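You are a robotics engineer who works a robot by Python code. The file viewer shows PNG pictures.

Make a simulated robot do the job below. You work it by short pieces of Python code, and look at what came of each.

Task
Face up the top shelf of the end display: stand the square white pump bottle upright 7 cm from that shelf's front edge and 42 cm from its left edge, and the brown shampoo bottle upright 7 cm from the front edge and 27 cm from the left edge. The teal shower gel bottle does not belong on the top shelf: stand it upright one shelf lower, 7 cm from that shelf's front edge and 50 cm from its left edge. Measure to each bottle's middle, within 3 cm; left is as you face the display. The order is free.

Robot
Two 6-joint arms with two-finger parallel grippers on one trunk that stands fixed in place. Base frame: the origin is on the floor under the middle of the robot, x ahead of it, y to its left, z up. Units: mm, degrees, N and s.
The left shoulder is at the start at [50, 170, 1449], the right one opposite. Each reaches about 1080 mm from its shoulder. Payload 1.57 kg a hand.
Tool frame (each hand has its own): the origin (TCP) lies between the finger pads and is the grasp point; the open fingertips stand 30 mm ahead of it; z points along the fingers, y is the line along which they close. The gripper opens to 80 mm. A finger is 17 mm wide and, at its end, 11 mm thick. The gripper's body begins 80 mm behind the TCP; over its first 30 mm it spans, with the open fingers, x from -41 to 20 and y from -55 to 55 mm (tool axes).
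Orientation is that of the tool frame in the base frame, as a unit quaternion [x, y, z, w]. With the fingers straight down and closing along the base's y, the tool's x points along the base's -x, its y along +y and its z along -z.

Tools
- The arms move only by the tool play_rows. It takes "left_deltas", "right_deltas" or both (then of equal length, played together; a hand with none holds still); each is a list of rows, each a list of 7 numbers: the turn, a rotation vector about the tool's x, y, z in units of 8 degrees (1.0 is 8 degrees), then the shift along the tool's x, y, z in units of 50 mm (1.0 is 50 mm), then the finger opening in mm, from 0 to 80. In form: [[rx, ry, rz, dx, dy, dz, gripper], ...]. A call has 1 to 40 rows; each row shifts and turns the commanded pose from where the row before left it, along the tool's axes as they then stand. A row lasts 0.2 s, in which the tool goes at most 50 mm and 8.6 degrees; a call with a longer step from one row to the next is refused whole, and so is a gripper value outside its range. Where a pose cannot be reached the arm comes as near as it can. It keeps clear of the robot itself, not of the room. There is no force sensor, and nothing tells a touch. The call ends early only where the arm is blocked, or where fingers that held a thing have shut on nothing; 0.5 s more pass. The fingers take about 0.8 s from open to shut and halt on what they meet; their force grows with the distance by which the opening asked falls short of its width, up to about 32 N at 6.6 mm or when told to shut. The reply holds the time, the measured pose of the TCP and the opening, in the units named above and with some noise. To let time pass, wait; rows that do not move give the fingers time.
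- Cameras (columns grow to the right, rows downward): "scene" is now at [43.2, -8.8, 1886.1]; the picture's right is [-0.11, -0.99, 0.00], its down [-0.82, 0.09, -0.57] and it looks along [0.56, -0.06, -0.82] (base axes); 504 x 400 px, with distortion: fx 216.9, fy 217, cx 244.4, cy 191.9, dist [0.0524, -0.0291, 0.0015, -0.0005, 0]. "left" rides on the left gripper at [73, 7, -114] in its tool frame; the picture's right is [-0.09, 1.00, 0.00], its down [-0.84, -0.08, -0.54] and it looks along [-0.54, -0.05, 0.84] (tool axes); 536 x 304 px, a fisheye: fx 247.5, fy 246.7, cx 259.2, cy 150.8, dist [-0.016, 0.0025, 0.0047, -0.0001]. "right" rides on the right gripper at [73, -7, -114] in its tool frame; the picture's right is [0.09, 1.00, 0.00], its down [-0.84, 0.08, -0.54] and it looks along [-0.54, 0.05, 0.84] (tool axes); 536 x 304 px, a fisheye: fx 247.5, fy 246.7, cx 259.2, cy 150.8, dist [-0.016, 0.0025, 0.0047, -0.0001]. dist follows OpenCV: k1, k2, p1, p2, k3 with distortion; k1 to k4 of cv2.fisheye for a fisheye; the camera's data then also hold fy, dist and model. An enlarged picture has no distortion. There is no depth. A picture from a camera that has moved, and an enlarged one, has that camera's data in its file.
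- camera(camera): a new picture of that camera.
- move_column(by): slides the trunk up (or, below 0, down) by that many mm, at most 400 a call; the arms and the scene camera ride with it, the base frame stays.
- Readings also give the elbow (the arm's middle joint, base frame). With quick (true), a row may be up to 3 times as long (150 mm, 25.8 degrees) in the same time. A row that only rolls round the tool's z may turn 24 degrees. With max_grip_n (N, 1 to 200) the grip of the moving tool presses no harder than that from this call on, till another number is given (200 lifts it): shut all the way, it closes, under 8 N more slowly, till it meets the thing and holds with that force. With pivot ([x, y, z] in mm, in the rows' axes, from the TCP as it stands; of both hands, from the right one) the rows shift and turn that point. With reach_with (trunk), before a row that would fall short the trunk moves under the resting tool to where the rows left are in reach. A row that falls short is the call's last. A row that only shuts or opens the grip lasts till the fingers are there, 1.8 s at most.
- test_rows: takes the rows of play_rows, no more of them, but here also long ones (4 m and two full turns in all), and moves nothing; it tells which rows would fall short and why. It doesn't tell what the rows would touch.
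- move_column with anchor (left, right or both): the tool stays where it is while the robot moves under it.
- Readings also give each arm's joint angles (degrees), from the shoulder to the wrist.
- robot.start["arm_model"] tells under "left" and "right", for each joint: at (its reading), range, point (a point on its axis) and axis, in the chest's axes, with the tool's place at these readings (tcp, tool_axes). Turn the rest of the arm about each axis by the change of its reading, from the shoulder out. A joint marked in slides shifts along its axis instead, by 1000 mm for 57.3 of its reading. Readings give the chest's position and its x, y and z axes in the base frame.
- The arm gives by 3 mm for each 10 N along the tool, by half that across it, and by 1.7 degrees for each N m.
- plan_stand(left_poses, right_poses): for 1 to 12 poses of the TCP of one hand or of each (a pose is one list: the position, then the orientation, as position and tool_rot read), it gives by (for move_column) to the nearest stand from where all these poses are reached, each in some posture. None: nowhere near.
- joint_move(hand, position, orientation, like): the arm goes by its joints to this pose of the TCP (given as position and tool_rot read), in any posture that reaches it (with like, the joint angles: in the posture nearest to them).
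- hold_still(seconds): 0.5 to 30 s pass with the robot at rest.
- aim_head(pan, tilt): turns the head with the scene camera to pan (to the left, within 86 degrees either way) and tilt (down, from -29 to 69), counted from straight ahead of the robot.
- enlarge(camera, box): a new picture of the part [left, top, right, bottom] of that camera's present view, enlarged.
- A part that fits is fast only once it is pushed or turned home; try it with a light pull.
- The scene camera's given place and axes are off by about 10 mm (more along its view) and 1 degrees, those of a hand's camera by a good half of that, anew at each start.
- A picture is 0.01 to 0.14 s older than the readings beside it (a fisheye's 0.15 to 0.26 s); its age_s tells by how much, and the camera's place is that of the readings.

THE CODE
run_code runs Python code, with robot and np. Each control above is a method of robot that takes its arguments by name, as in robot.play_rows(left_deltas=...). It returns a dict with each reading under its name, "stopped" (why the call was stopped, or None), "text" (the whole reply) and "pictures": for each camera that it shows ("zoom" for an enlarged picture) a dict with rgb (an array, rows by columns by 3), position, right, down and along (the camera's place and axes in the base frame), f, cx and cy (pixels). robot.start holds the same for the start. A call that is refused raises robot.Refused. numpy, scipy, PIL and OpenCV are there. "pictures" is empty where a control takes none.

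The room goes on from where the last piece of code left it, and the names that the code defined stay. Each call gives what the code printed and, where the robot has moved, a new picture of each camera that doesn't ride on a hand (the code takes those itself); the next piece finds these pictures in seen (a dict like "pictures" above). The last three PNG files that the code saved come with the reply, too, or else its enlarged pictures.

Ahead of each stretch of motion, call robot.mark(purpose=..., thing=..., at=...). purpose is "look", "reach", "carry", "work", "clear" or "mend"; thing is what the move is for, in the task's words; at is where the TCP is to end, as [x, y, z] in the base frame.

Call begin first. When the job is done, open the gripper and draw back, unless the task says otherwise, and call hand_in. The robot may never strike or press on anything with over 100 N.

Request:
begin()

```text
The code runs in /workdir/runs/start0.
t: 0.0
left_position: [793.1, 169.7, 1226.8]
left_tool_rot: [0.0, 1.0, -0.001, 0.0]
left_opening: 80.3
left_joint angles: [0.0, 0.0, 8.9, 10.6, 0.0, -89.8, 0.0]
left_elbow: [688.9, 170.4, 1448.5]
right_position: [794.4, -169.7, 1227.4]
right_tool_rot: [0.0, 1.0, 0.0, -0.001]
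right_opening: 79.7
right_joint angles: [0.0, 0.0, 8.7, 10.8, 0.0, -90.0, 0.0]
right_elbow: [690.6, -170.1, 1449.3]
trunk travel left (down, up): [-954.0, 16.0]
chest position: [1.4, 0.7, 1448.2]
chest axes: [[1.0, 0.0, -0.0018], [0.0, 1.0, 0.0], [0.0018, 0.0, 1.0]]
head pan, tilt: [-6.3, 55.3]
at 0 s; pictures: scene
```

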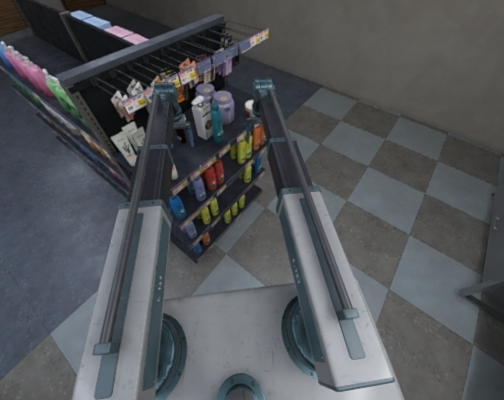

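```python
from PIL import Image
import json
print({k:v for k,v in robot.start.items() if k not in('pictures','text')})
def save(p,name,scale=1):
    im=Image.fromarray(p['rgb'])
    if scale!=1: im=im.resize((int(im.width*scale),int(im.height*scale)),Image.LANCZOS)
    im.save(name)
def meta(p): return {k:v for k,v in p.items() if k!='rgb'}
r=robot.enlarge(camera='scene',box=[100,50,300,250]); print(r['text']); z0=r['pictures']['zoom']; save(z0,'z0.png'); print(meta(z0), z0['rgb'].shape)
r=robot.camera(camera='left'); l0=r['pictures']['left']; save(l0,'l0.png',2); print(meta(l0))
r=robot.camera(camera='right'); r0=r['pictures']['right']; save(r0,'r0.png',2); print(meta(r0))
```

```text
{'stopped': None, 't': 0.0, 'left_position': [793.1, 169.7, 1226.8], 'left_tool_rot': [0.0, 1.0, -0.001, 0.0], 'left_opening': 80.3, 'left_joint angles': [0.0, 0.0, 8.9, 10.6, 0.0, -89.8, 0.0], 'left_elbow': [688.9, 170.4, 1448.5], 'right_position': [794.4, -169.7, 1227.4], 'right_tool_rot': [0.0, 1.0, 0.0, -0.001], 'right_opening': 79.7, 'right_joint angles': [0.0, 0.0, 8.7, 10.8, 0.0, -90.0, 0.0], 'right_elbow': [690.6, -170.1, 1449.3], 'trunk travel left (down, up)': [-954.0, 16.0], 'chest position': [1.4, 0.7, 1448.2], 'chest axes': [[1.0, 0.0, -0.0018], [0.0, 1.0, 0.0], [0.0018, 0.0, 1.0]], 'head pan, tilt': [-6.3, 55.3], 'arm_model': {'left': {'at': [-0.01, 0.0, 8.95, 10.59, -0.05, -89.82, 0.01], 'range': [[-107.0, 107.0], [0.0, 0.0], [0.0, 14.0], [0.0, 14.0], [-164.0, 164.0], [-115.0, 115.0], [-172.0, 172.0]], 'point': [[47.6, 170.0, -109.2], [47.4, 170.0, 0.8], [483.6, 169.9, 1.6], [688.4, 169.8, 1.9], [688.4, 169.8, 1.9], [788.4, 169.8, 2.1], [788.7, 169.9, -62.9]], 'axis': [[-0.0018, 0.0, 1.0], [0.0, 0.0, 0.0], [1.0, -0.0002, 0.0018], [1.0, -0.0002, 0.0018], [-1.0, 0.0002, -0.0018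], [-0.0002, -1.0, -0.0009], [-0.005, -0.0009, 1.0]], 'slides': [False, False, True, True, False, False, False], 'tcp': [789.5, 170.0, -217.9], 'tool_axes': [[-1.0, 0.0, -0.005], [0.0, 1.0, 0.0009], [0.005, 0.0009, -1.0]]}, 'right': {'at': [0.0, 0.01, 8.72, 10.84, 0.0, -89.95, 0.0], 'range': [[-107.0, 107.0], [0.0, 0.0], [0.0, 14.0], [0.0, 14.0], [-164.0, 164.0], [-115.0, 115.0], [-172.0, 172.0]], 'point': [[47.6, -170.0, -109.2], [47.4, -170.0, 0.8], [479.6, -170.0, 1.6], [688.9, -170.0, 1.9], [688.9, -170.0, 1.9], [788.9, -170.0, 2.1], [789.0, -170.0, -62.9]], 'axis': [[0.0018, 0.0, -1.0], [0.0, 0.0, 0.0], [1.0, 0.0, 0.0018], [1.0, 0.0, 0.0018], [1.0, 0.0, 0.0018], [0.0, -1.0, 0.0001], [0.0026, -0.0001, -1.0]], 'slides': [False, False, True, True, False, False, False], 'tcp': [789.4, -170.0, -217.9], 'tool_axes': [[-1.0, 0.0001, -0.0026], [0.0001, 1.0, -0.0001], [0.0026, -0.0001, -1.0]]}}}
2.00 times; it has an f, cx and cy of its own
{'position': array([  43.2,   -8.8, 1886.1]), 'right': array([-1.096e-01, -9.940e-01,  2.000e-04]), 'down': array([-0.8185,  0.0902, -0.5674]), 'along': array([ 0.564 , -0.0624, -0.8234]), 'f': 434.8, 'cx': 338.5, 'cy': 280.0, 'age_s': 0.042} (396, 504, 3)
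{'position': array([ 720.6,  176.7, 1340.8]), 'right': array([0.0926, 0.9957, 0.0017]), 'down': array([ 0.8358, -0.0787,  0.5433]), 'along': array([ 0.5411, -0.0489, -0.8395]), 'f': 247.5, 'cx': 259.2, 'cy': 150.8, 'fy': 246.7, 'dist': array([-0.016 ,  0.0025,  0.0047, -0.0001]), 'model': 'fisheye', 'age_s': 0.228}
{'position': array([ 720. , -177. , 1341.4]), 'right': array([-9.250e-02,  9.958e-01,  3.000e-04]), 'down': array([0.8368, 0.0776, 0.5419]), 'along': array([ 0.5395,  0.0504, -0.8405]), 'f': 247.5, 'cx': 259.2, 'cy': 150.8, 'fy': 246.7, 'dist': array([-0.016 ,  0.0025,  0.0047, -0.0001]), 'model': 'fisheye', 'age_s': 0.184}
at 0 s; pictures: z0.png, l0.png, r0.png
```

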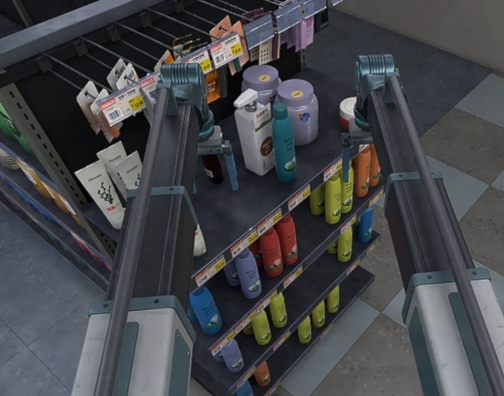

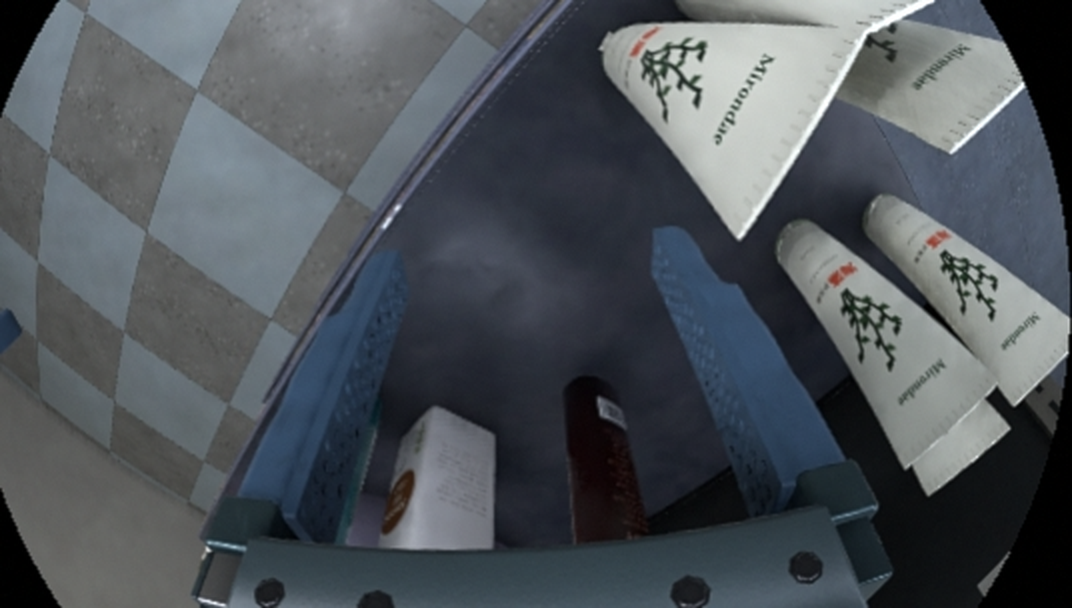

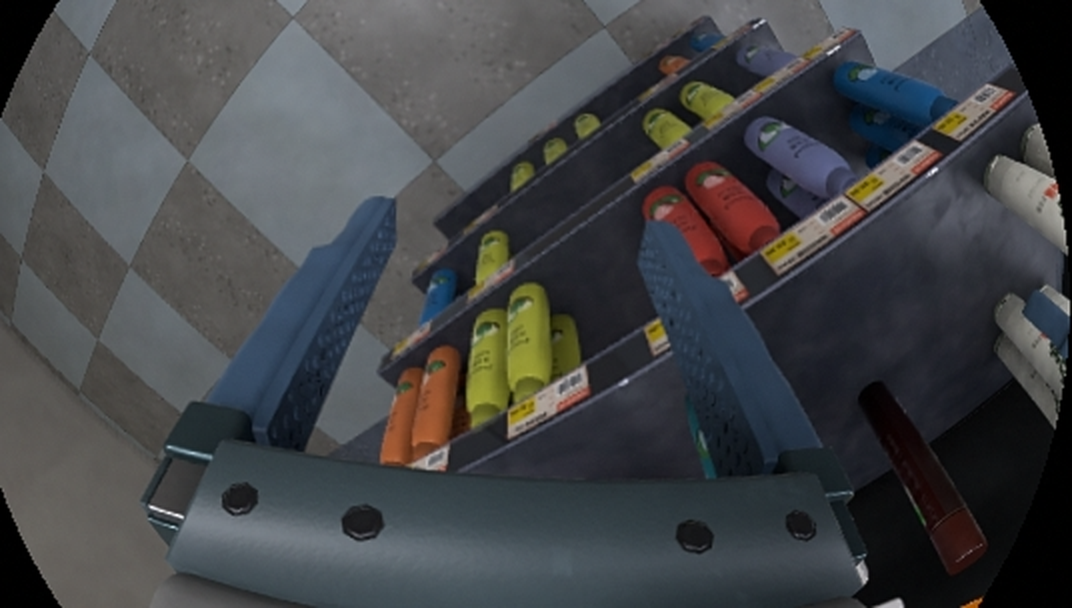

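```python
s0=robot.camera(camera='scene')['pictures']['scene']; print(meta(s0))
def zoom(cam,box,name,scale=2):
    r=robot.enlarge(camera=cam,box=box); p=r['pictures']['zoom']; save(p,name,scale); print(name,r['text'],meta(p),p['rgb'].shape); return p
z1=zoom('scene',[170,70,270,150],'z1.png')
z2=zoom('scene',[160,130,280,225],'z2.png')
z3=zoom('scene',[100,20,280,160],'z3.png')
```

```text
{'position': array([  43.2,   -8.8, 1886.1]), 'right': array([-1.096e-01, -9.940e-01,  2.000e-04]), 'down': array([-0.8185,  0.0902, -0.5674]), 'along': array([ 0.564 , -0.0624, -0.8234]), 'f': 216.9, 'cx': 244.4, 'cy': 191.9, 'fy': 217.0, 'dist': array([ 0.0524, -0.0291,  0.0015, -0.0005,  0.    ]), 'model': 'radial', 'age_s': 0.042}
z1.png 5.02 times; it has an f, cx and cy of its own {'position': array([  43.2,   -8.8, 1886.1]), 'right': array([-1.096e-01, -9.940e-01,  2.000e-04]), 'down': array([-0.8185,  0.0902, -0.5674]), 'along': array([ 0.564 , -0.0624, -0.8234]), 'f': 1088.7, 'cx': 373.0, 'cy': 604.4, 'age_s': 0.042} (396, 504, 3)
z2.png 4.18 times; it has an f, cx and cy of its own {'position': array([  43.2,   -8.8, 1886.1]), 'right': array([-1.096e-01, -9.940e-01,  2.000e-04]), 'down': array([-0.8185,  0.0902, -0.5674]), 'along': array([ 0.564 , -0.0624, -0.8234]), 'f': 906.7, 'cx': 352.6, 'cy': 257.5, 'age_s': 0.042} (396, 504, 3)
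z3.png 2.84 times; it has an f, cx and cy of its own {'position': array([  43.2,   -8.8, 1886.1]), 'right': array([-1.096e-01, -9.940e-01,  2.000e-04]), 'down': array([-0.8185,  0.0902, -0.5674]), 'along': array([ 0.564 , -0.0624, -0.8234]), 'f': 616.4, 'cx': 402.9, 'cy': 482.2, 'age_s': 0.042} (396, 504, 3)
at 0 s; pictures: z1.png, z2.png, z3.png
```

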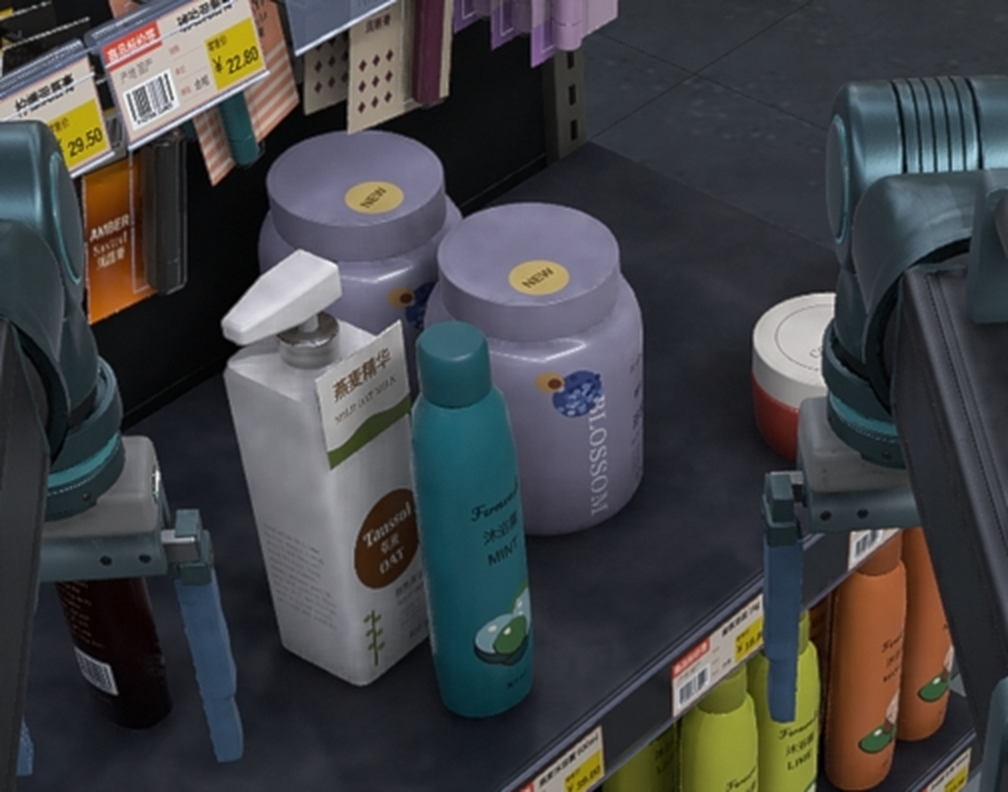

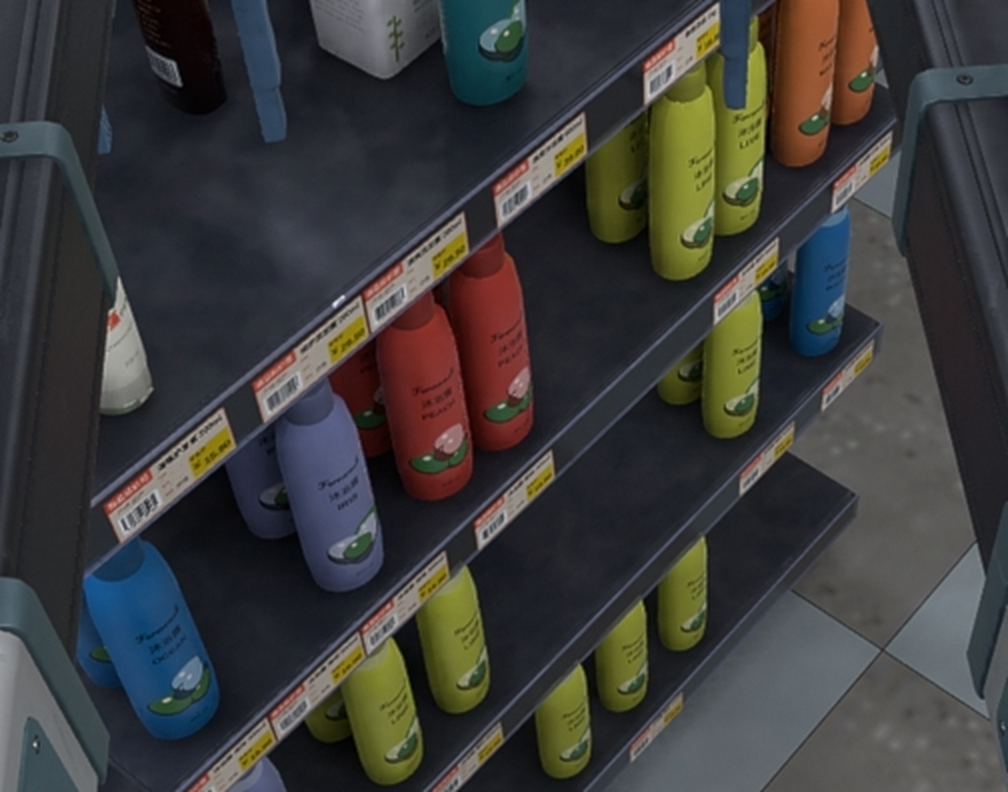

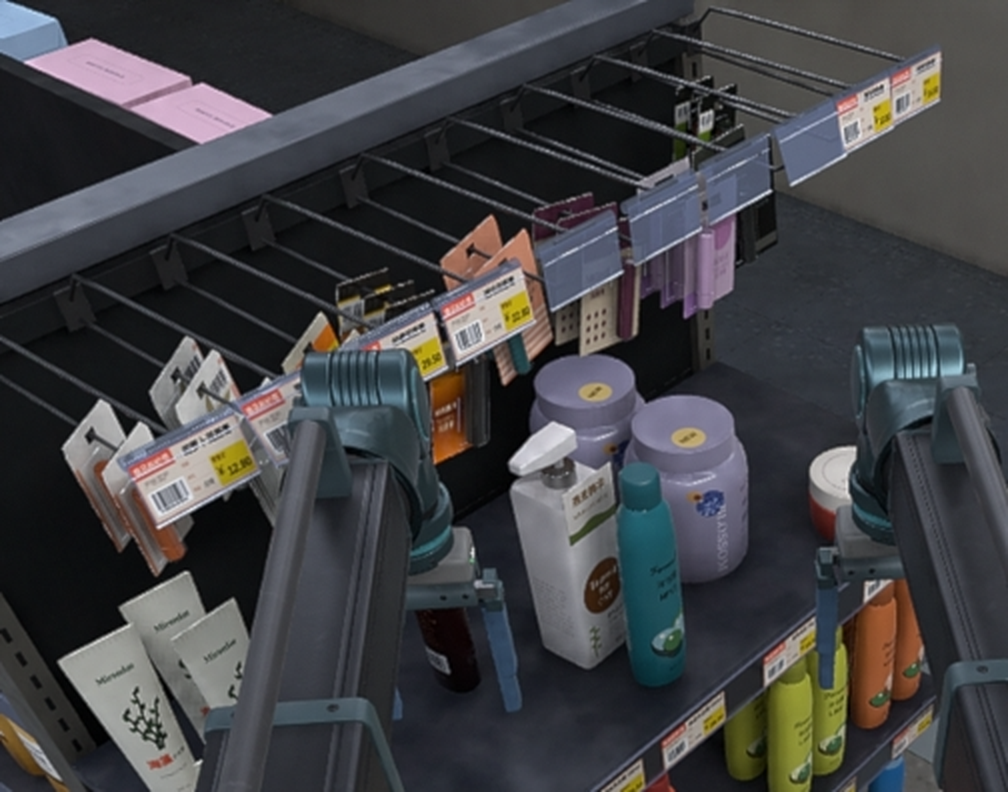

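```python
import cv2
def ray(p,u,v):
    if 'dist' in p and p.get('dist') is not None:
        K=np.array([[p['f'],0,p['cx']],[0,p.get('fy',p['f']),p['cy']],[0,0,1.]])
        pt=np.array([[[u,v]]],float)
        if p['model']=='fisheye': x,y=cv2.fisheye.undistortPoints(pt,K,np.array(p['dist'],float)).ravel()
        else: x,y=cv2.undistortPoints(pt,K,np.array(p['dist'],float)).ravel()
    else:
        x=(u-p['cx'])/p['f']; y=(v-p['cy'])/p['f']
    d=x*np.array(p['right'])+y*np.array(p['down'])+np.array(p['along'])
    return np.array(p['position'],float), d/np.linalg.norm(d)
def ray2(p,u,v,s=2): return ray(p,(u+.5)/s-.5,(v+.5)/s-.5)
def proj(p,X):
    X=np.atleast_2d(np.array(X,float))-np.array(p['position'])
    c=np.stack([X@p['right'],X@p['down'],X@p['along']],1)
    if 'dist' in p and p.get('dist') is not None:
        K=np.array([[p['f'],0,p['cx']],[0,p.get('fy',p['f']),p['cy']],[0,0,1.]])
        if p['model']=='fisheye': uv=cv2.fisheye.projectPoints(c[None],np.zeros(3),np.zeros(3),K,np.array(p['dist'],float))[0]
        else: uv=cv2.projectPoints(c,np.zeros(3),np.zeros(3),K,np.array(p['dist'],float))[0]
        return uv.reshape(-1,2)
    return np.stack([p['cx']+p['f']*c[:,0]/c[:,2],p['cy']+p['f']*c[:,1]/c[:,2]],1)
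def tri(*rays):
    A=np.zeros((3,3));b=np.zeros(3)
    for o,d in rays:
        M=np.eye(3)-np.outer(d,d);A+=M;b+=M@o
    X=np.linalg.solve(A,b)
    return X,[round(float(np.linalg.norm(np.cross(X-o,d))),1) for o,d in rays]
def onz(r,z):
    o,d=r; return o+d*(z-o[2])/d[2]
np.set_printoptions(precision=1,suppress=True)
r1=zoom('right',[330,10,536,170],'r1.png')
r2=zoom('right',[180,100,400,250],'r2.png')
r3=zoom('right',[380,160,536,304],'r3.png')
```

```text
r1.png 0.51 times; it has an f, cx and cy of its own {'position': array([ 720. , -177. , 1341.4]), 'right': array([-0.1,  1. ,  0. ]), 'down': array([0.8, 0.1, 0.5]), 'along': array([ 0.5,  0.1, -0.8]), 'f': 125.0, 'cx': 267.8, 'cy': 267.8, 'age_s': 0.184} (536, 536, 3)
r2.png 2.08 times; it has an f, cx and cy of its own {'position': array([ 720. , -177. , 1341.4]), 'right': array([-0.1,  1. ,  0. ]), 'down': array([0.8, 0.1, 0.5]), 'along': array([ 0.5,  0.1, -0.8]), 'f': 514.1, 'cx': 181.3, 'cy': 203.6, 'age_s': 0.184} (536, 536, 3)
r3.png 1.03 times; it has an f, cx and cy of its own {'position': array([ 720. , -177. , 1341.4]), 'right': array([-0.1,  1. ,  0. ]), 'down': array([0.8, 0.1, 0.5]), 'along': array([ 0.5,  0.1, -0.8]), 'f': 254.8, 'cx': -10.6, 'cy': -10.6, 'age_s': 0.184} (536, 536, 3)
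at 0 s; pictures: r1.png, r2.png, r3.png
```

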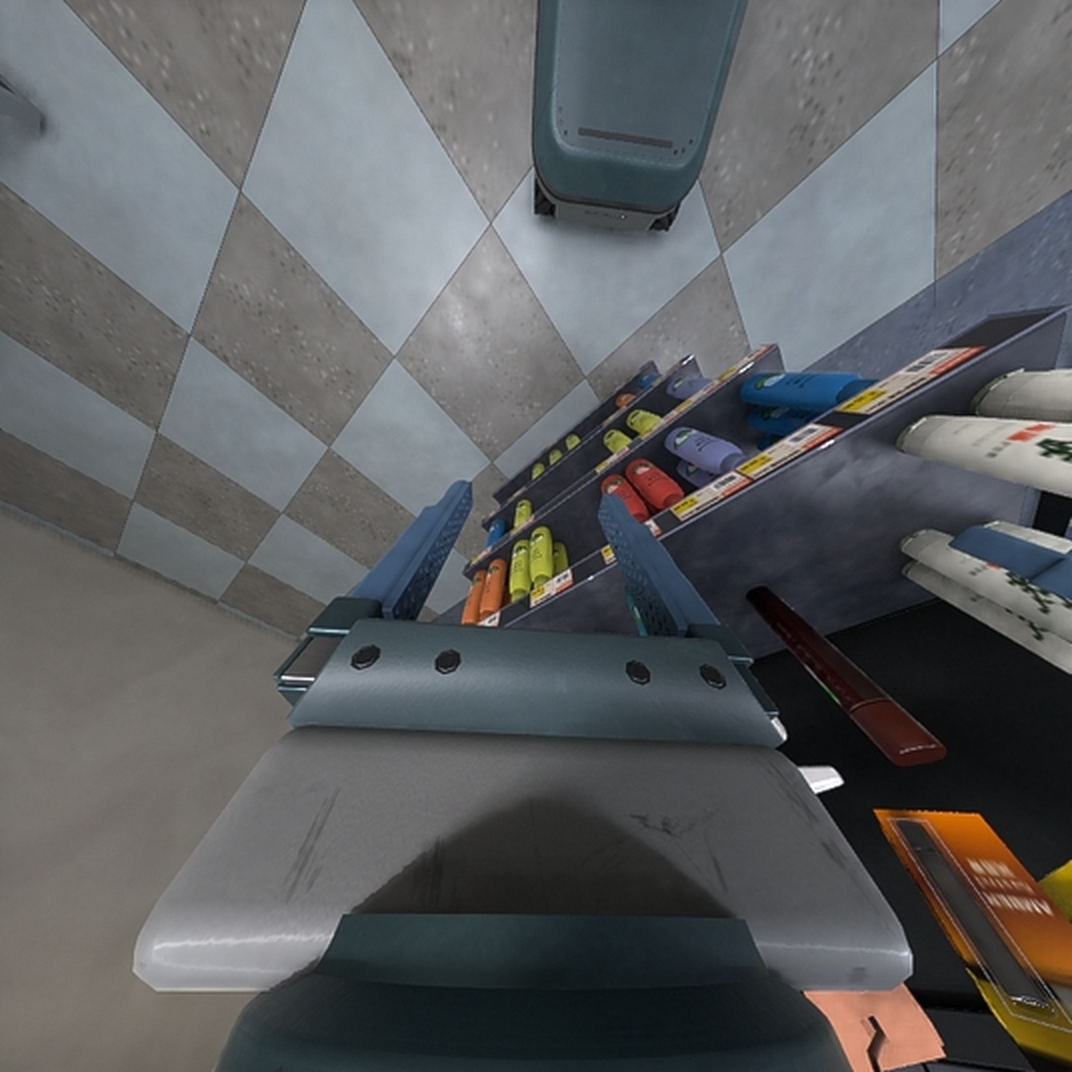

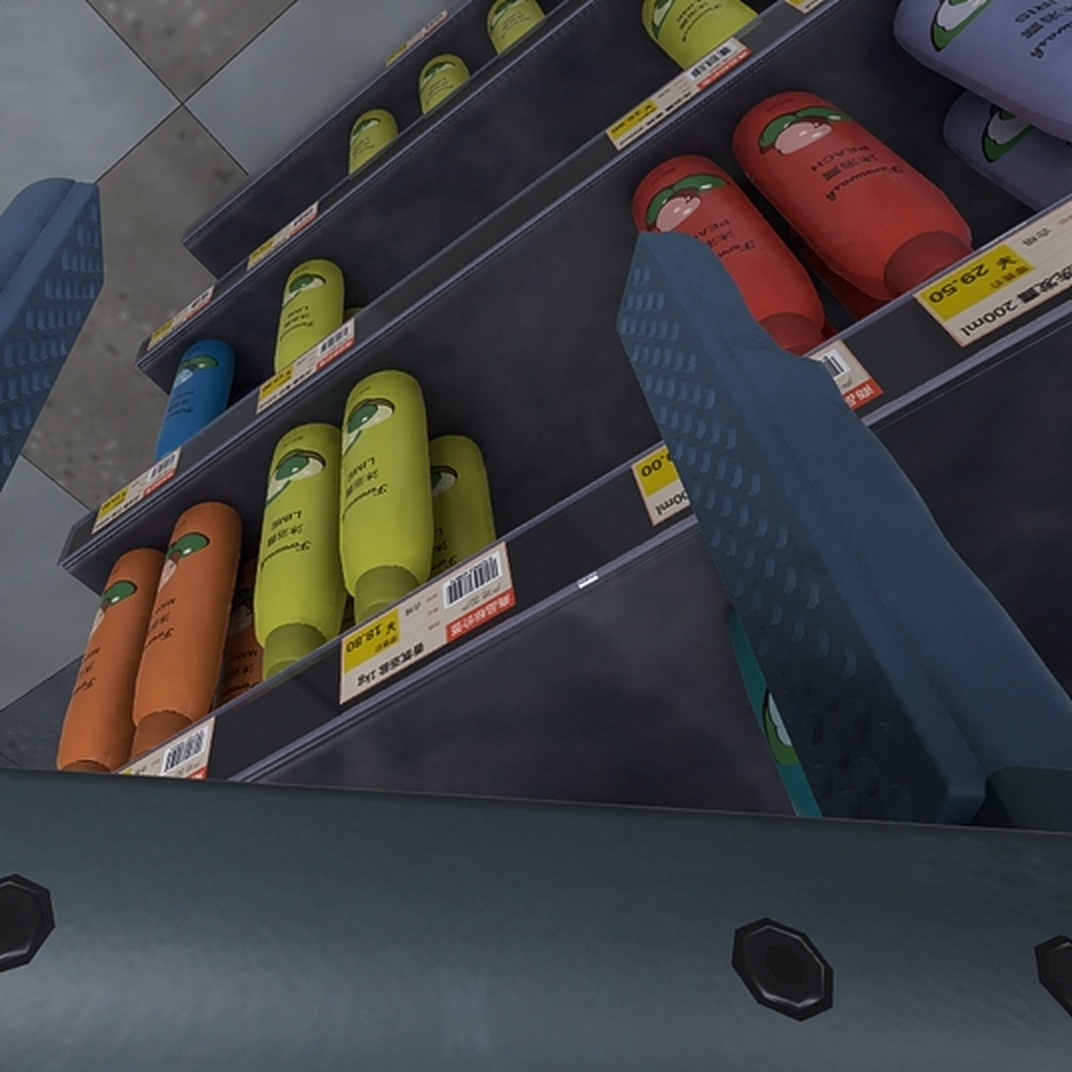

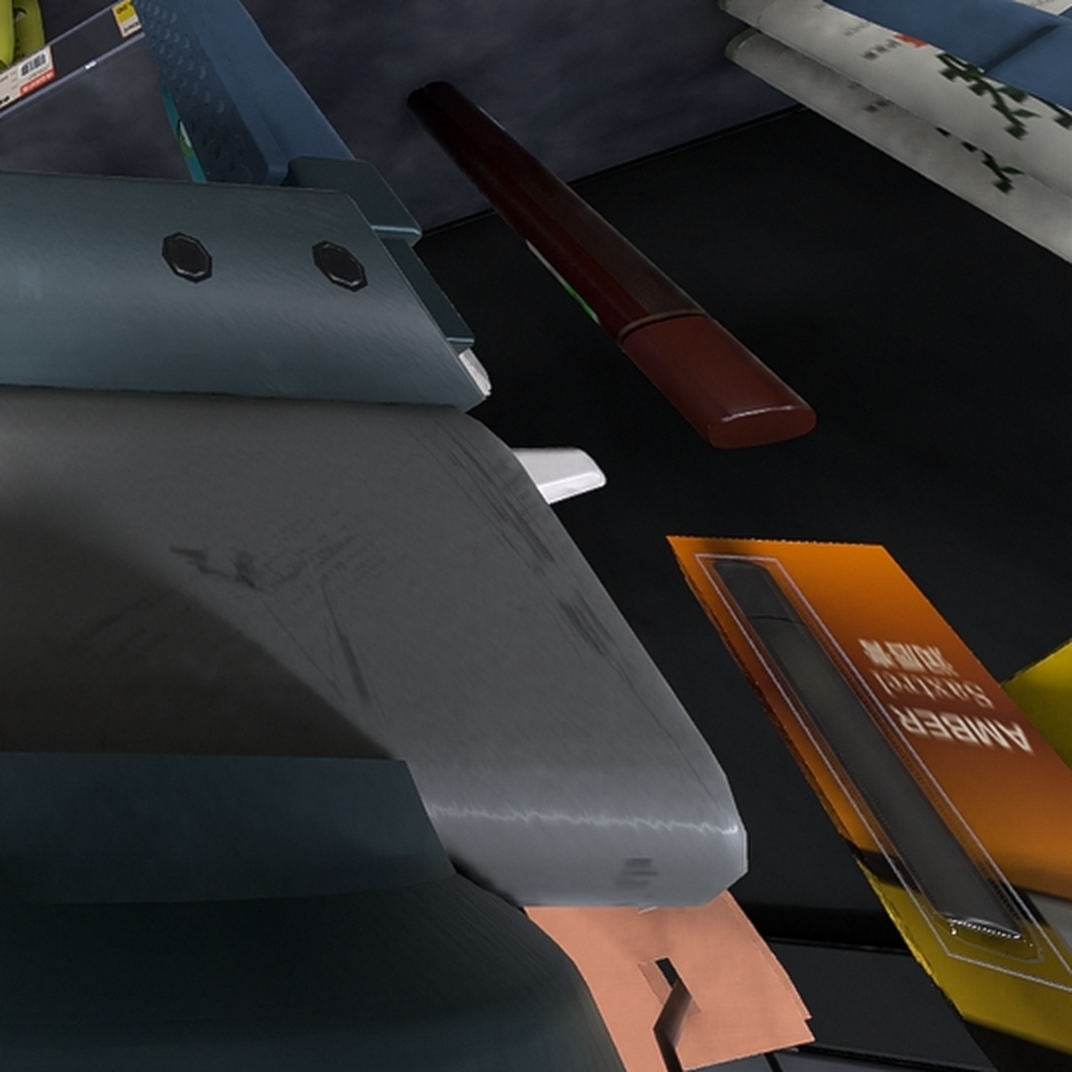

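```python
l1=zoom('left',[160,160,360,290],'l1.png')
l2=zoom('left',[130,0,400,160],'l2.png')
l3=zoom('left',[340,20,536,280],'l3.png')
```

```text
l1.png 2.21 times; it has an f, cx and cy of its own {'position': array([ 720.6,  176.7, 1340.8]), 'right': array([0.1, 1. , 0. ]), 'down': array([ 0.8, -0.1,  0.5]), 'along': array([ 0.5, -0. , -0.8]), 'f': 547.9, 'cx': 265.4, 'cy': 70.3, 'age_s': 0.228} (536, 536, 3)
l2.png 1.50 times; it has an f, cx and cy of its own {'position': array([ 720.6,  176.7, 1340.8]), 'right': array([0.1, 1. , 0. ]), 'down': array([ 0.8, -0.1,  0.5]), 'along': array([ 0.5, -0. , -0.8]), 'f': 370.7, 'cx': 252.9, 'cy': 412.0, 'age_s': 0.228} (536, 536, 3)
l3.png 0.51 times; it has an f, cx and cy of its own {'position': array([ 720.6,  176.7, 1340.8]), 'right': array([0.1, 1. , 0. ]), 'down': array([ 0.8, -0.1,  0.5]), 'along': array([ 0.5, -0. , -0.8]), 'f': 125.0, 'cx': 267.8, 'cy': 267.8, 'age_s': 0.228} (536, 536, 3)
at 0 s; pictures: l1.png, l2.png, l3.png
```

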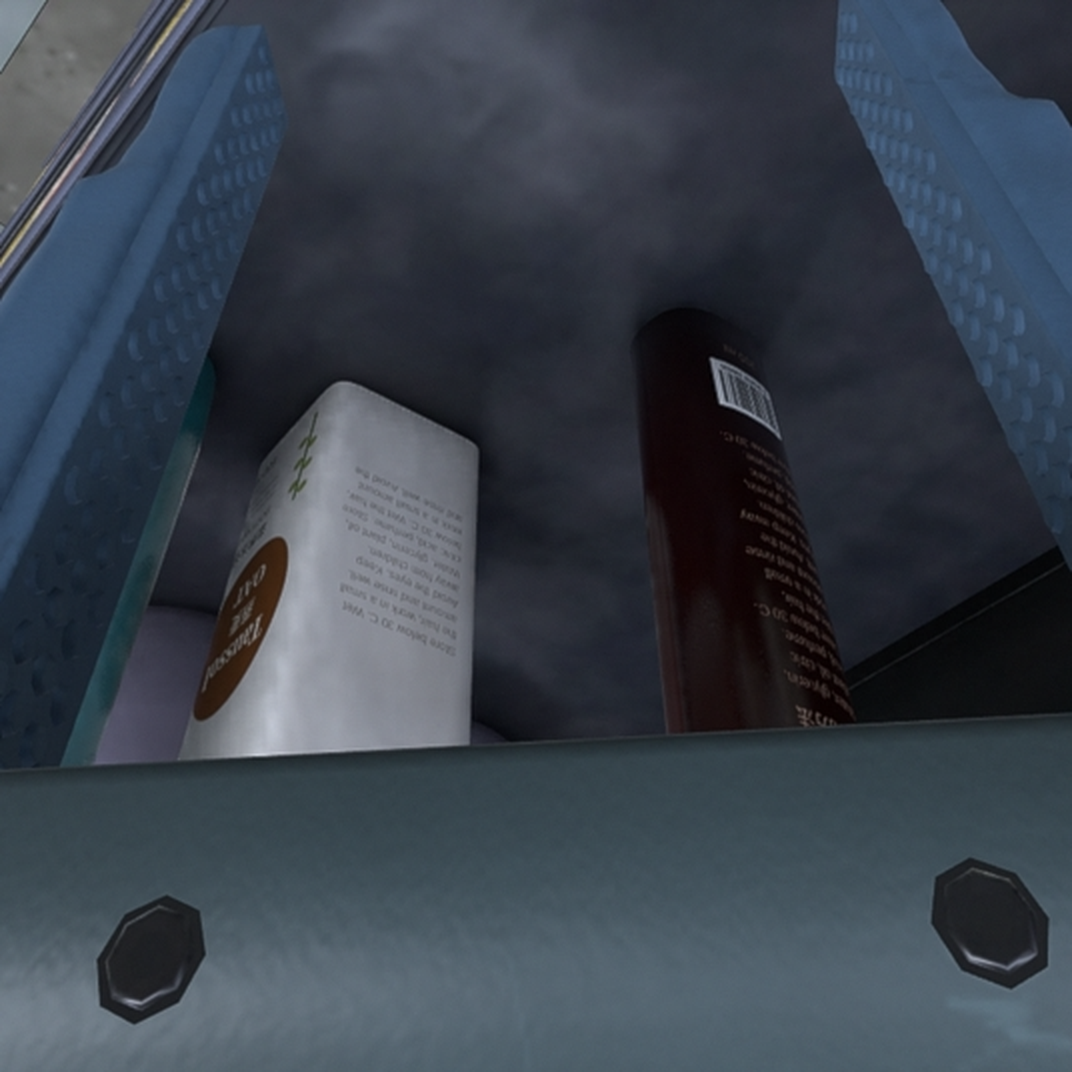

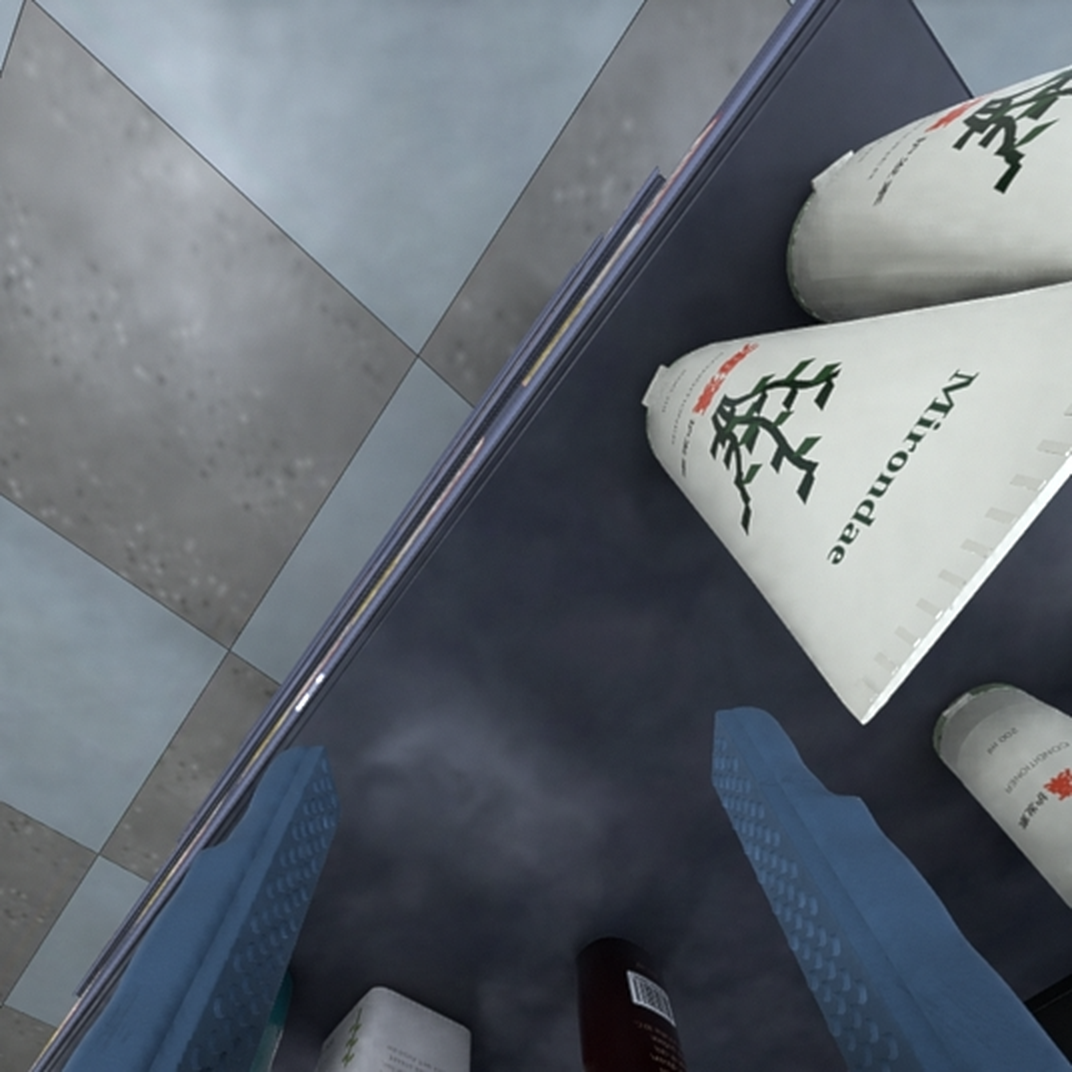

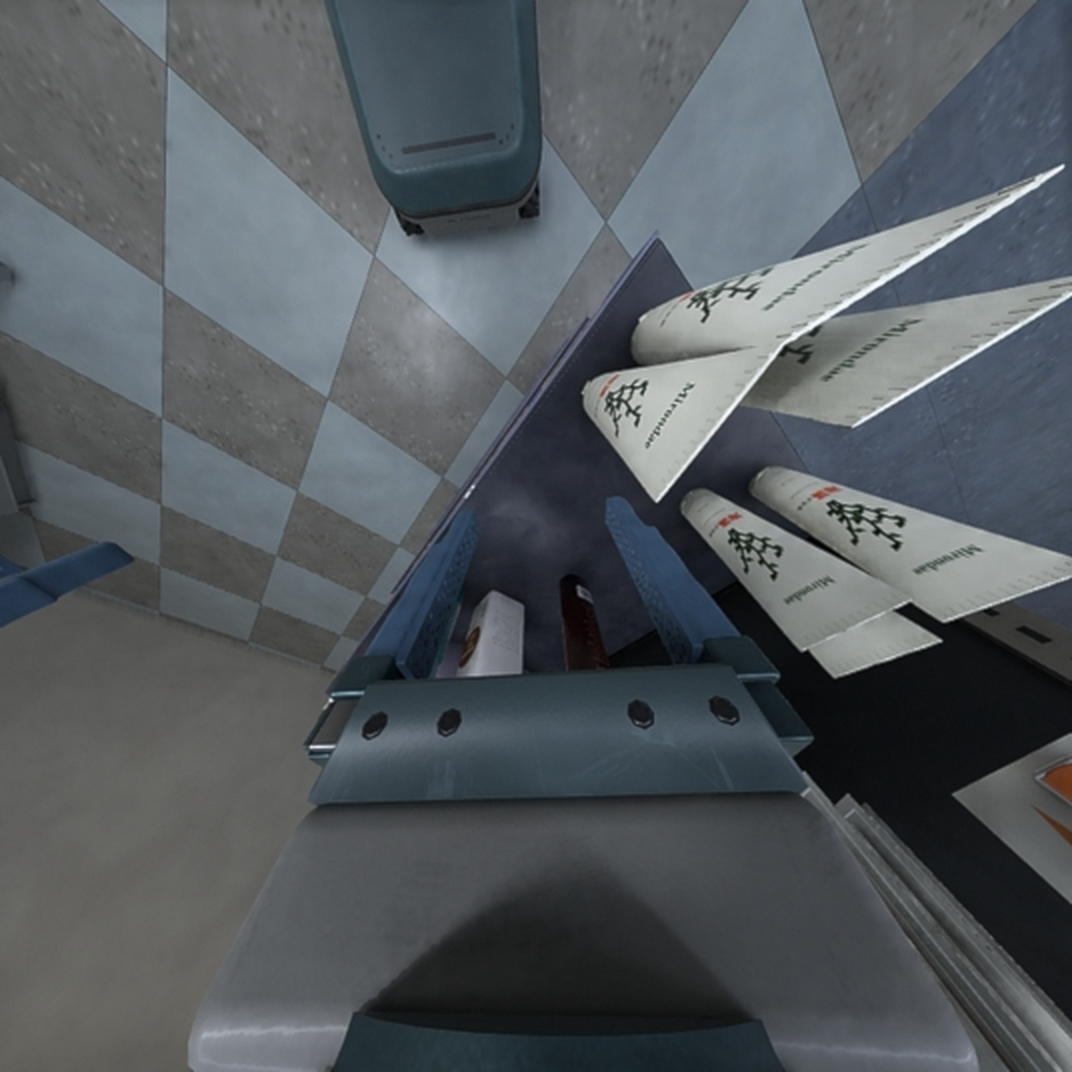

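```python
print('top corner',tri(ray2(l3,657,232),ray2(r1,1066,307)))
print('lab5 TL',tri(ray2(r2,514,603),ray2(z1,672,661)))
print('lab5 TR',tri(ray2(r2,341,704),ray2(z1,763,593)))
print('lab5 BL',tri(ray2(r2,505,541),ray2(z1,673,716)))
print('lab5 BR',tri(ray2(r2,341,640),ray2(z1,764,645)))
print('lab1 TL',tri(ray2(r1,984,348),ray2(z2,104,503)))
print('lab1 BR',tri(ray2(r1,837,407),ray2(z2,235,453)))
print('lab2 TR',tri(ray2(r2,962,345),ray2(z2,360,299)))
print('white corner',tri(ray2(l1,343,381),ray2(z1,361,685)))
print('white corner2',tri(ray2(l1,479,443),ray2(z1,283,646)))
print('white nozzle',tri(ray2(r3,603,480),ray2(z1,227,328)))
print('brown barcode',tri(ray2(l1,710,357),ray2(z1,118,695)))
print('amber card',tri(ray2(r3,667,536),ray2(z1,160,292)), tri(ray2(r3,885,546),ray2(z1,91,324)))
print('floor',tri(ray2(l3,607,222),ray2(r1,722,252)),tri(ray2(l3,374,255),ray2(r1,491,221)),tri(ray2(l3,506,378),ray2(r1,585,378)),tri(ray2(l3,328,399),ray2(r1,395,358)))
z4=zoom('scene',[150,190,290,300],'z4.png')
z5=zoom('scene',[95,95,195,195],'z5.png')
r4=zoom('right',[300,5,460,150],'r4.png')
```

```text
top corner (array([ 631.7,  280.2, 1047.9]), [4.5, 4.5])
lab5 TL (array([1042. ,  -76.8, 1001.5]), [5.0, 5.0])
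lab5 TR (array([1188.5, -146.3,  931.4]), [0.3, 0.3])
lab5 BL (array([1038.2,  -76.5,  962.3]), [4.9, 4.9])
lab5 BR (array([1178.7, -147.1,  893. ]), [2.0, 2.0])
lab1 TL (array([ 661.5,  261.7, 1040. ]), [7.0, 7.0])
lab1 BR (array([722.2, 199.7, 998.8]), [5.8, 5.8])
lab2 TR (array([943.3, 144.9, 890.9]), [0.9, 0.9])
white corner (array([ 958.6,   97. , 1089.2]), [6.7, 6.7])
white corner2 (array([ 978.2,  137.2, 1101.6]), [5.6, 5.6])
white nozzle (array([1006.8,  134.6, 1268.2]), [2.8, 2.8])
brown barcode (array([ 915. ,  209.1, 1133.4]), [8.7, 8.7])
amber card (array([1022.4,  163.8, 1281.1]), [4.4, 4.4]) (array([ 971.4,  190.7, 1295.1]), [0.7, 0.7])
floor (array([286.2, 469.9,  -0.7]), [8.4, 8.4]) (array([ 298.7, -371.8,   30.2]), [7.4, 7.4]) (array([716.7,  43.1,  14.3]), [5.4, 5.4]) (array([ 721.2, -780.6,   34.9]), [5.9, 5.9])
z4.png 3.62 times; it has an f, cx and cy of its own {'position': array([  43.2,   -8.8, 1886.1]), 'right': array([-0.1, -1. ,  0. ]), 'down': array([-0.8,  0.1, -0.6]), 'along': array([ 0.6, -0.1, -0.8]), 'f': 786.1, 'cx': 338.9, 'cy': 8.1, 'age_s': 0.042} (396, 504, 3)
z5.png 3.99 times; it has an f, cx and cy of its own {'position': array([  43.2,   -8.8, 1886.1]), 'right': array([-0.1, -1. ,  0. ]), 'down': array([-0.8,  0.1, -0.6]), 'along': array([ 0.6, -0.1, -0.8]), 'f': 866.0, 'cx': 642.2, 'cy': 383.1, 'age_s': 0.042} (396, 504, 3)
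r4.png 1.92 times; it has an f, cx and cy of its own {'position': array([ 720. , -177. , 1341.4]), 'right': array([-0.1,  1. ,  0. ]), 'down': array([0.8, 0.1, 0.5]), 'along': array([ 0.5,  0.1, -0.8]), 'f': 475.2, 'cx': -79.4, 'cy': 492.7, 'age_s': 0.184} (536, 536, 3)
at 0 s; pictures: z4.png, z5.png, r4.png
```

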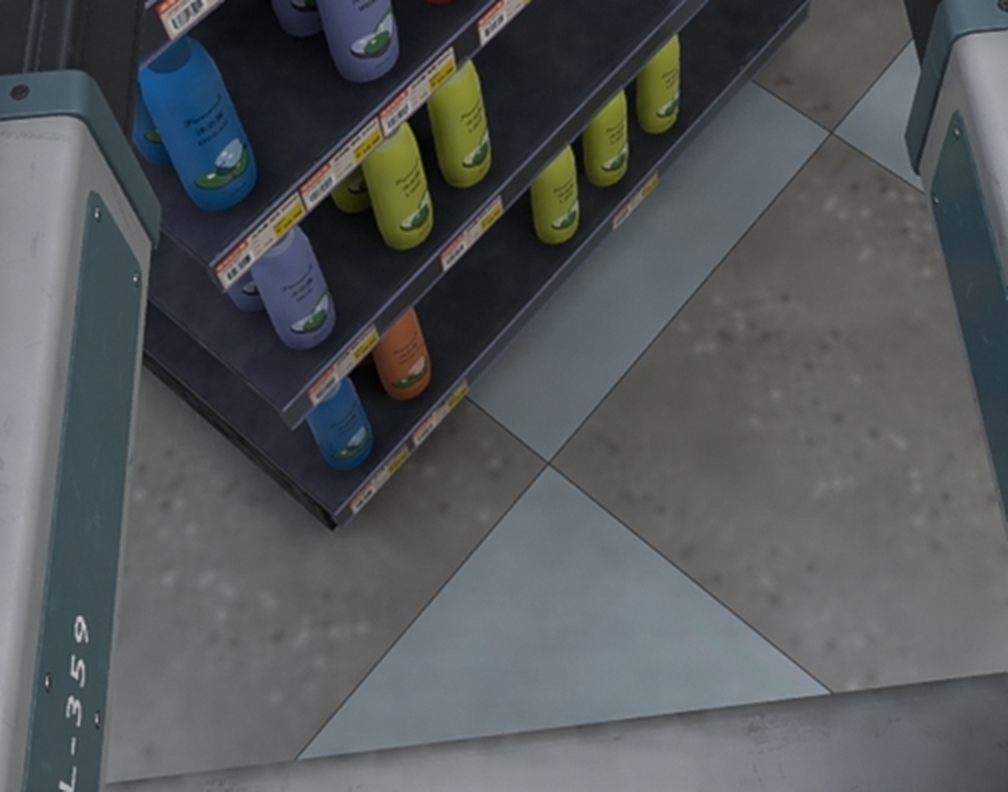

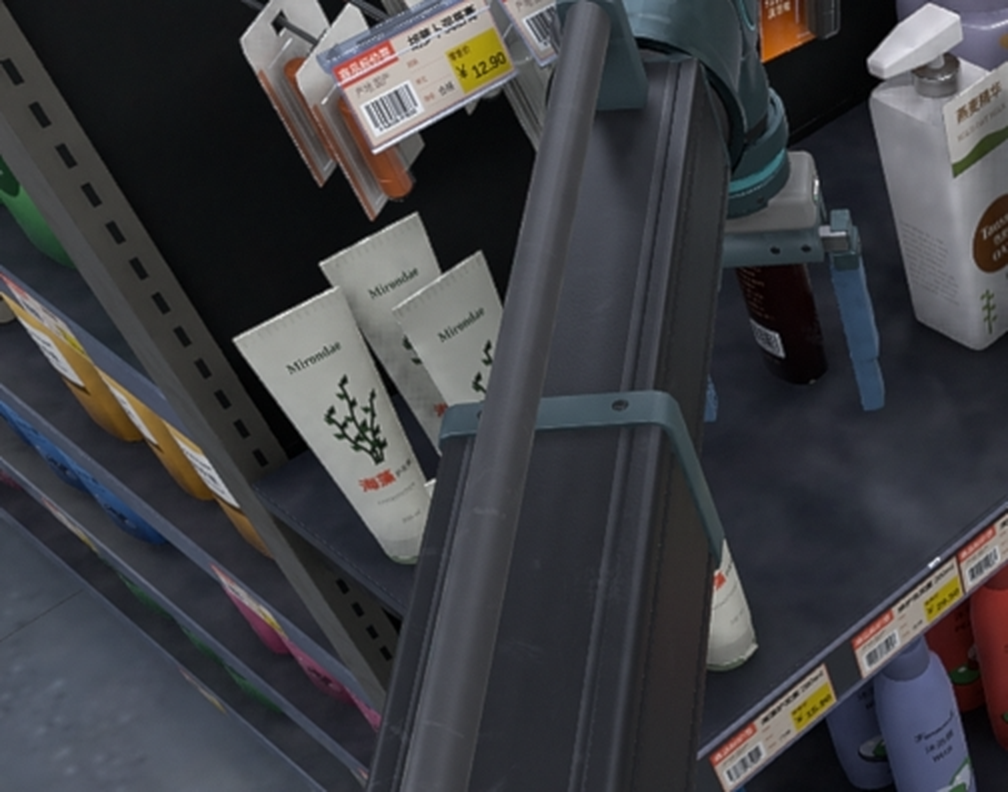

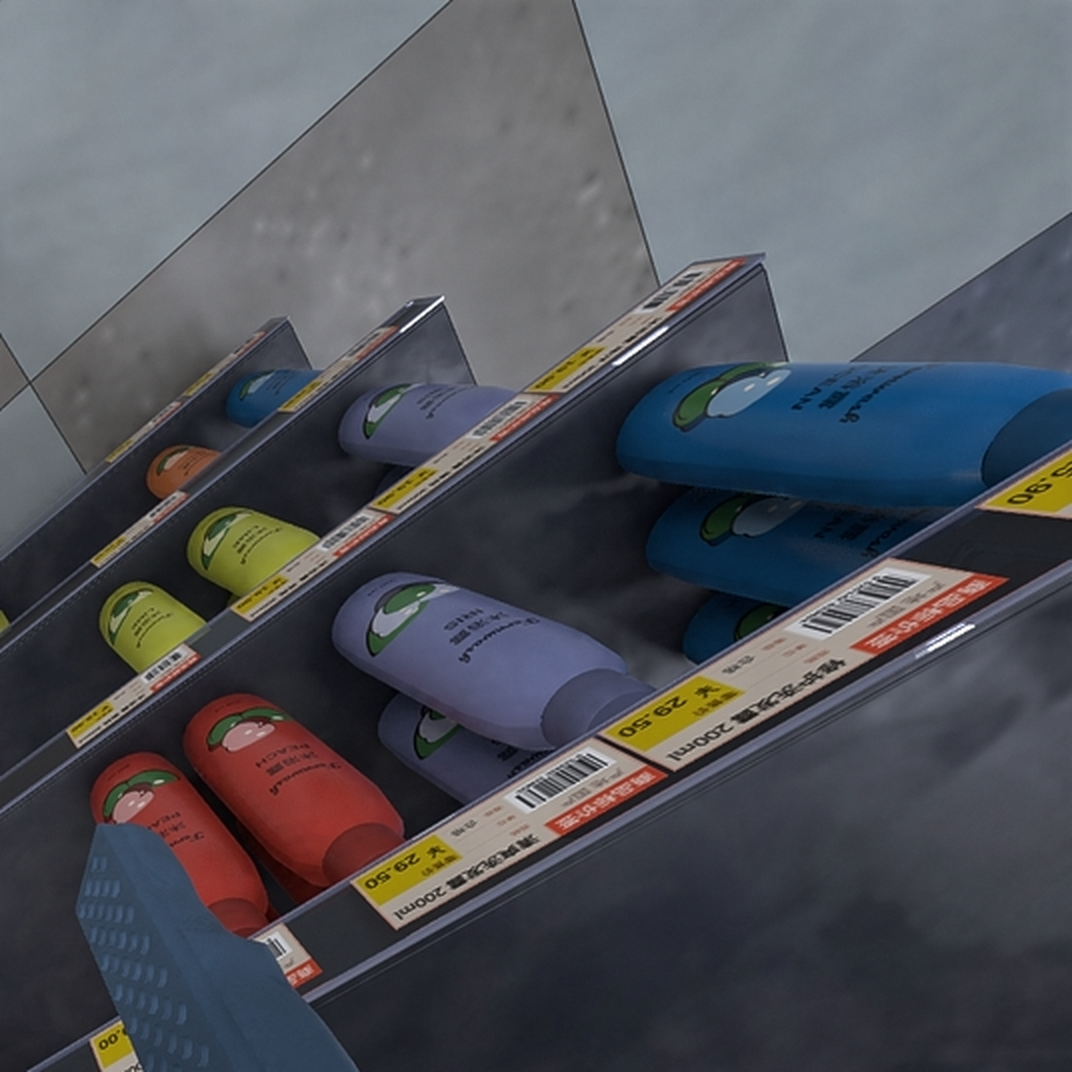

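```python
z6=zoom('scene',[290,80,500,245],'z6.png')
z7=zoom('scene',[320,220,500,362],'z7.png')
z8=zoom('scene',[0,240,200,398],'z8.png')
```

```text
z6.png 2.40 times; it has an f, cx and cy of its own {'position': array([  43.2,   -8.8, 1886.1]), 'right': array([-0.1, -1. ,  0. ]), 'down': array([-0.8,  0.1, -0.6]), 'along': array([ 0.6, -0.1, -0.8]), 'f': 521.5, 'cx': -108.2, 'cy': 268.7, 'age_s': 0.042} (396, 504, 3)
z7.png 2.72 times; it has an f, cx and cy of its own {'position': array([  43.2,   -8.8, 1886.1]), 'right': array([-0.1, -1. ,  0. ]), 'down': array([-0.8,  0.1, -0.6]), 'along': array([ 0.6, -0.1, -0.8]), 'f': 589.0, 'cx': -200.7, 'cy': -72.4, 'age_s': 0.042} (396, 504, 3)
z8.png 2.40 times; it has an f, cx and cy of its own {'position': array([  43.2,   -8.8, 1886.1]), 'right': array([-0.1, -1. ,  0. ]), 'down': array([-0.8,  0.1, -0.6]), 'along': array([ 0.6, -0.1, -0.8]), 'f': 520.9, 'cx': 605.5, 'cy': -112.1, 'age_s': 0.042} (396, 504, 3)
at 0 s; pictures: z6.png, z7.png, z8.png
```

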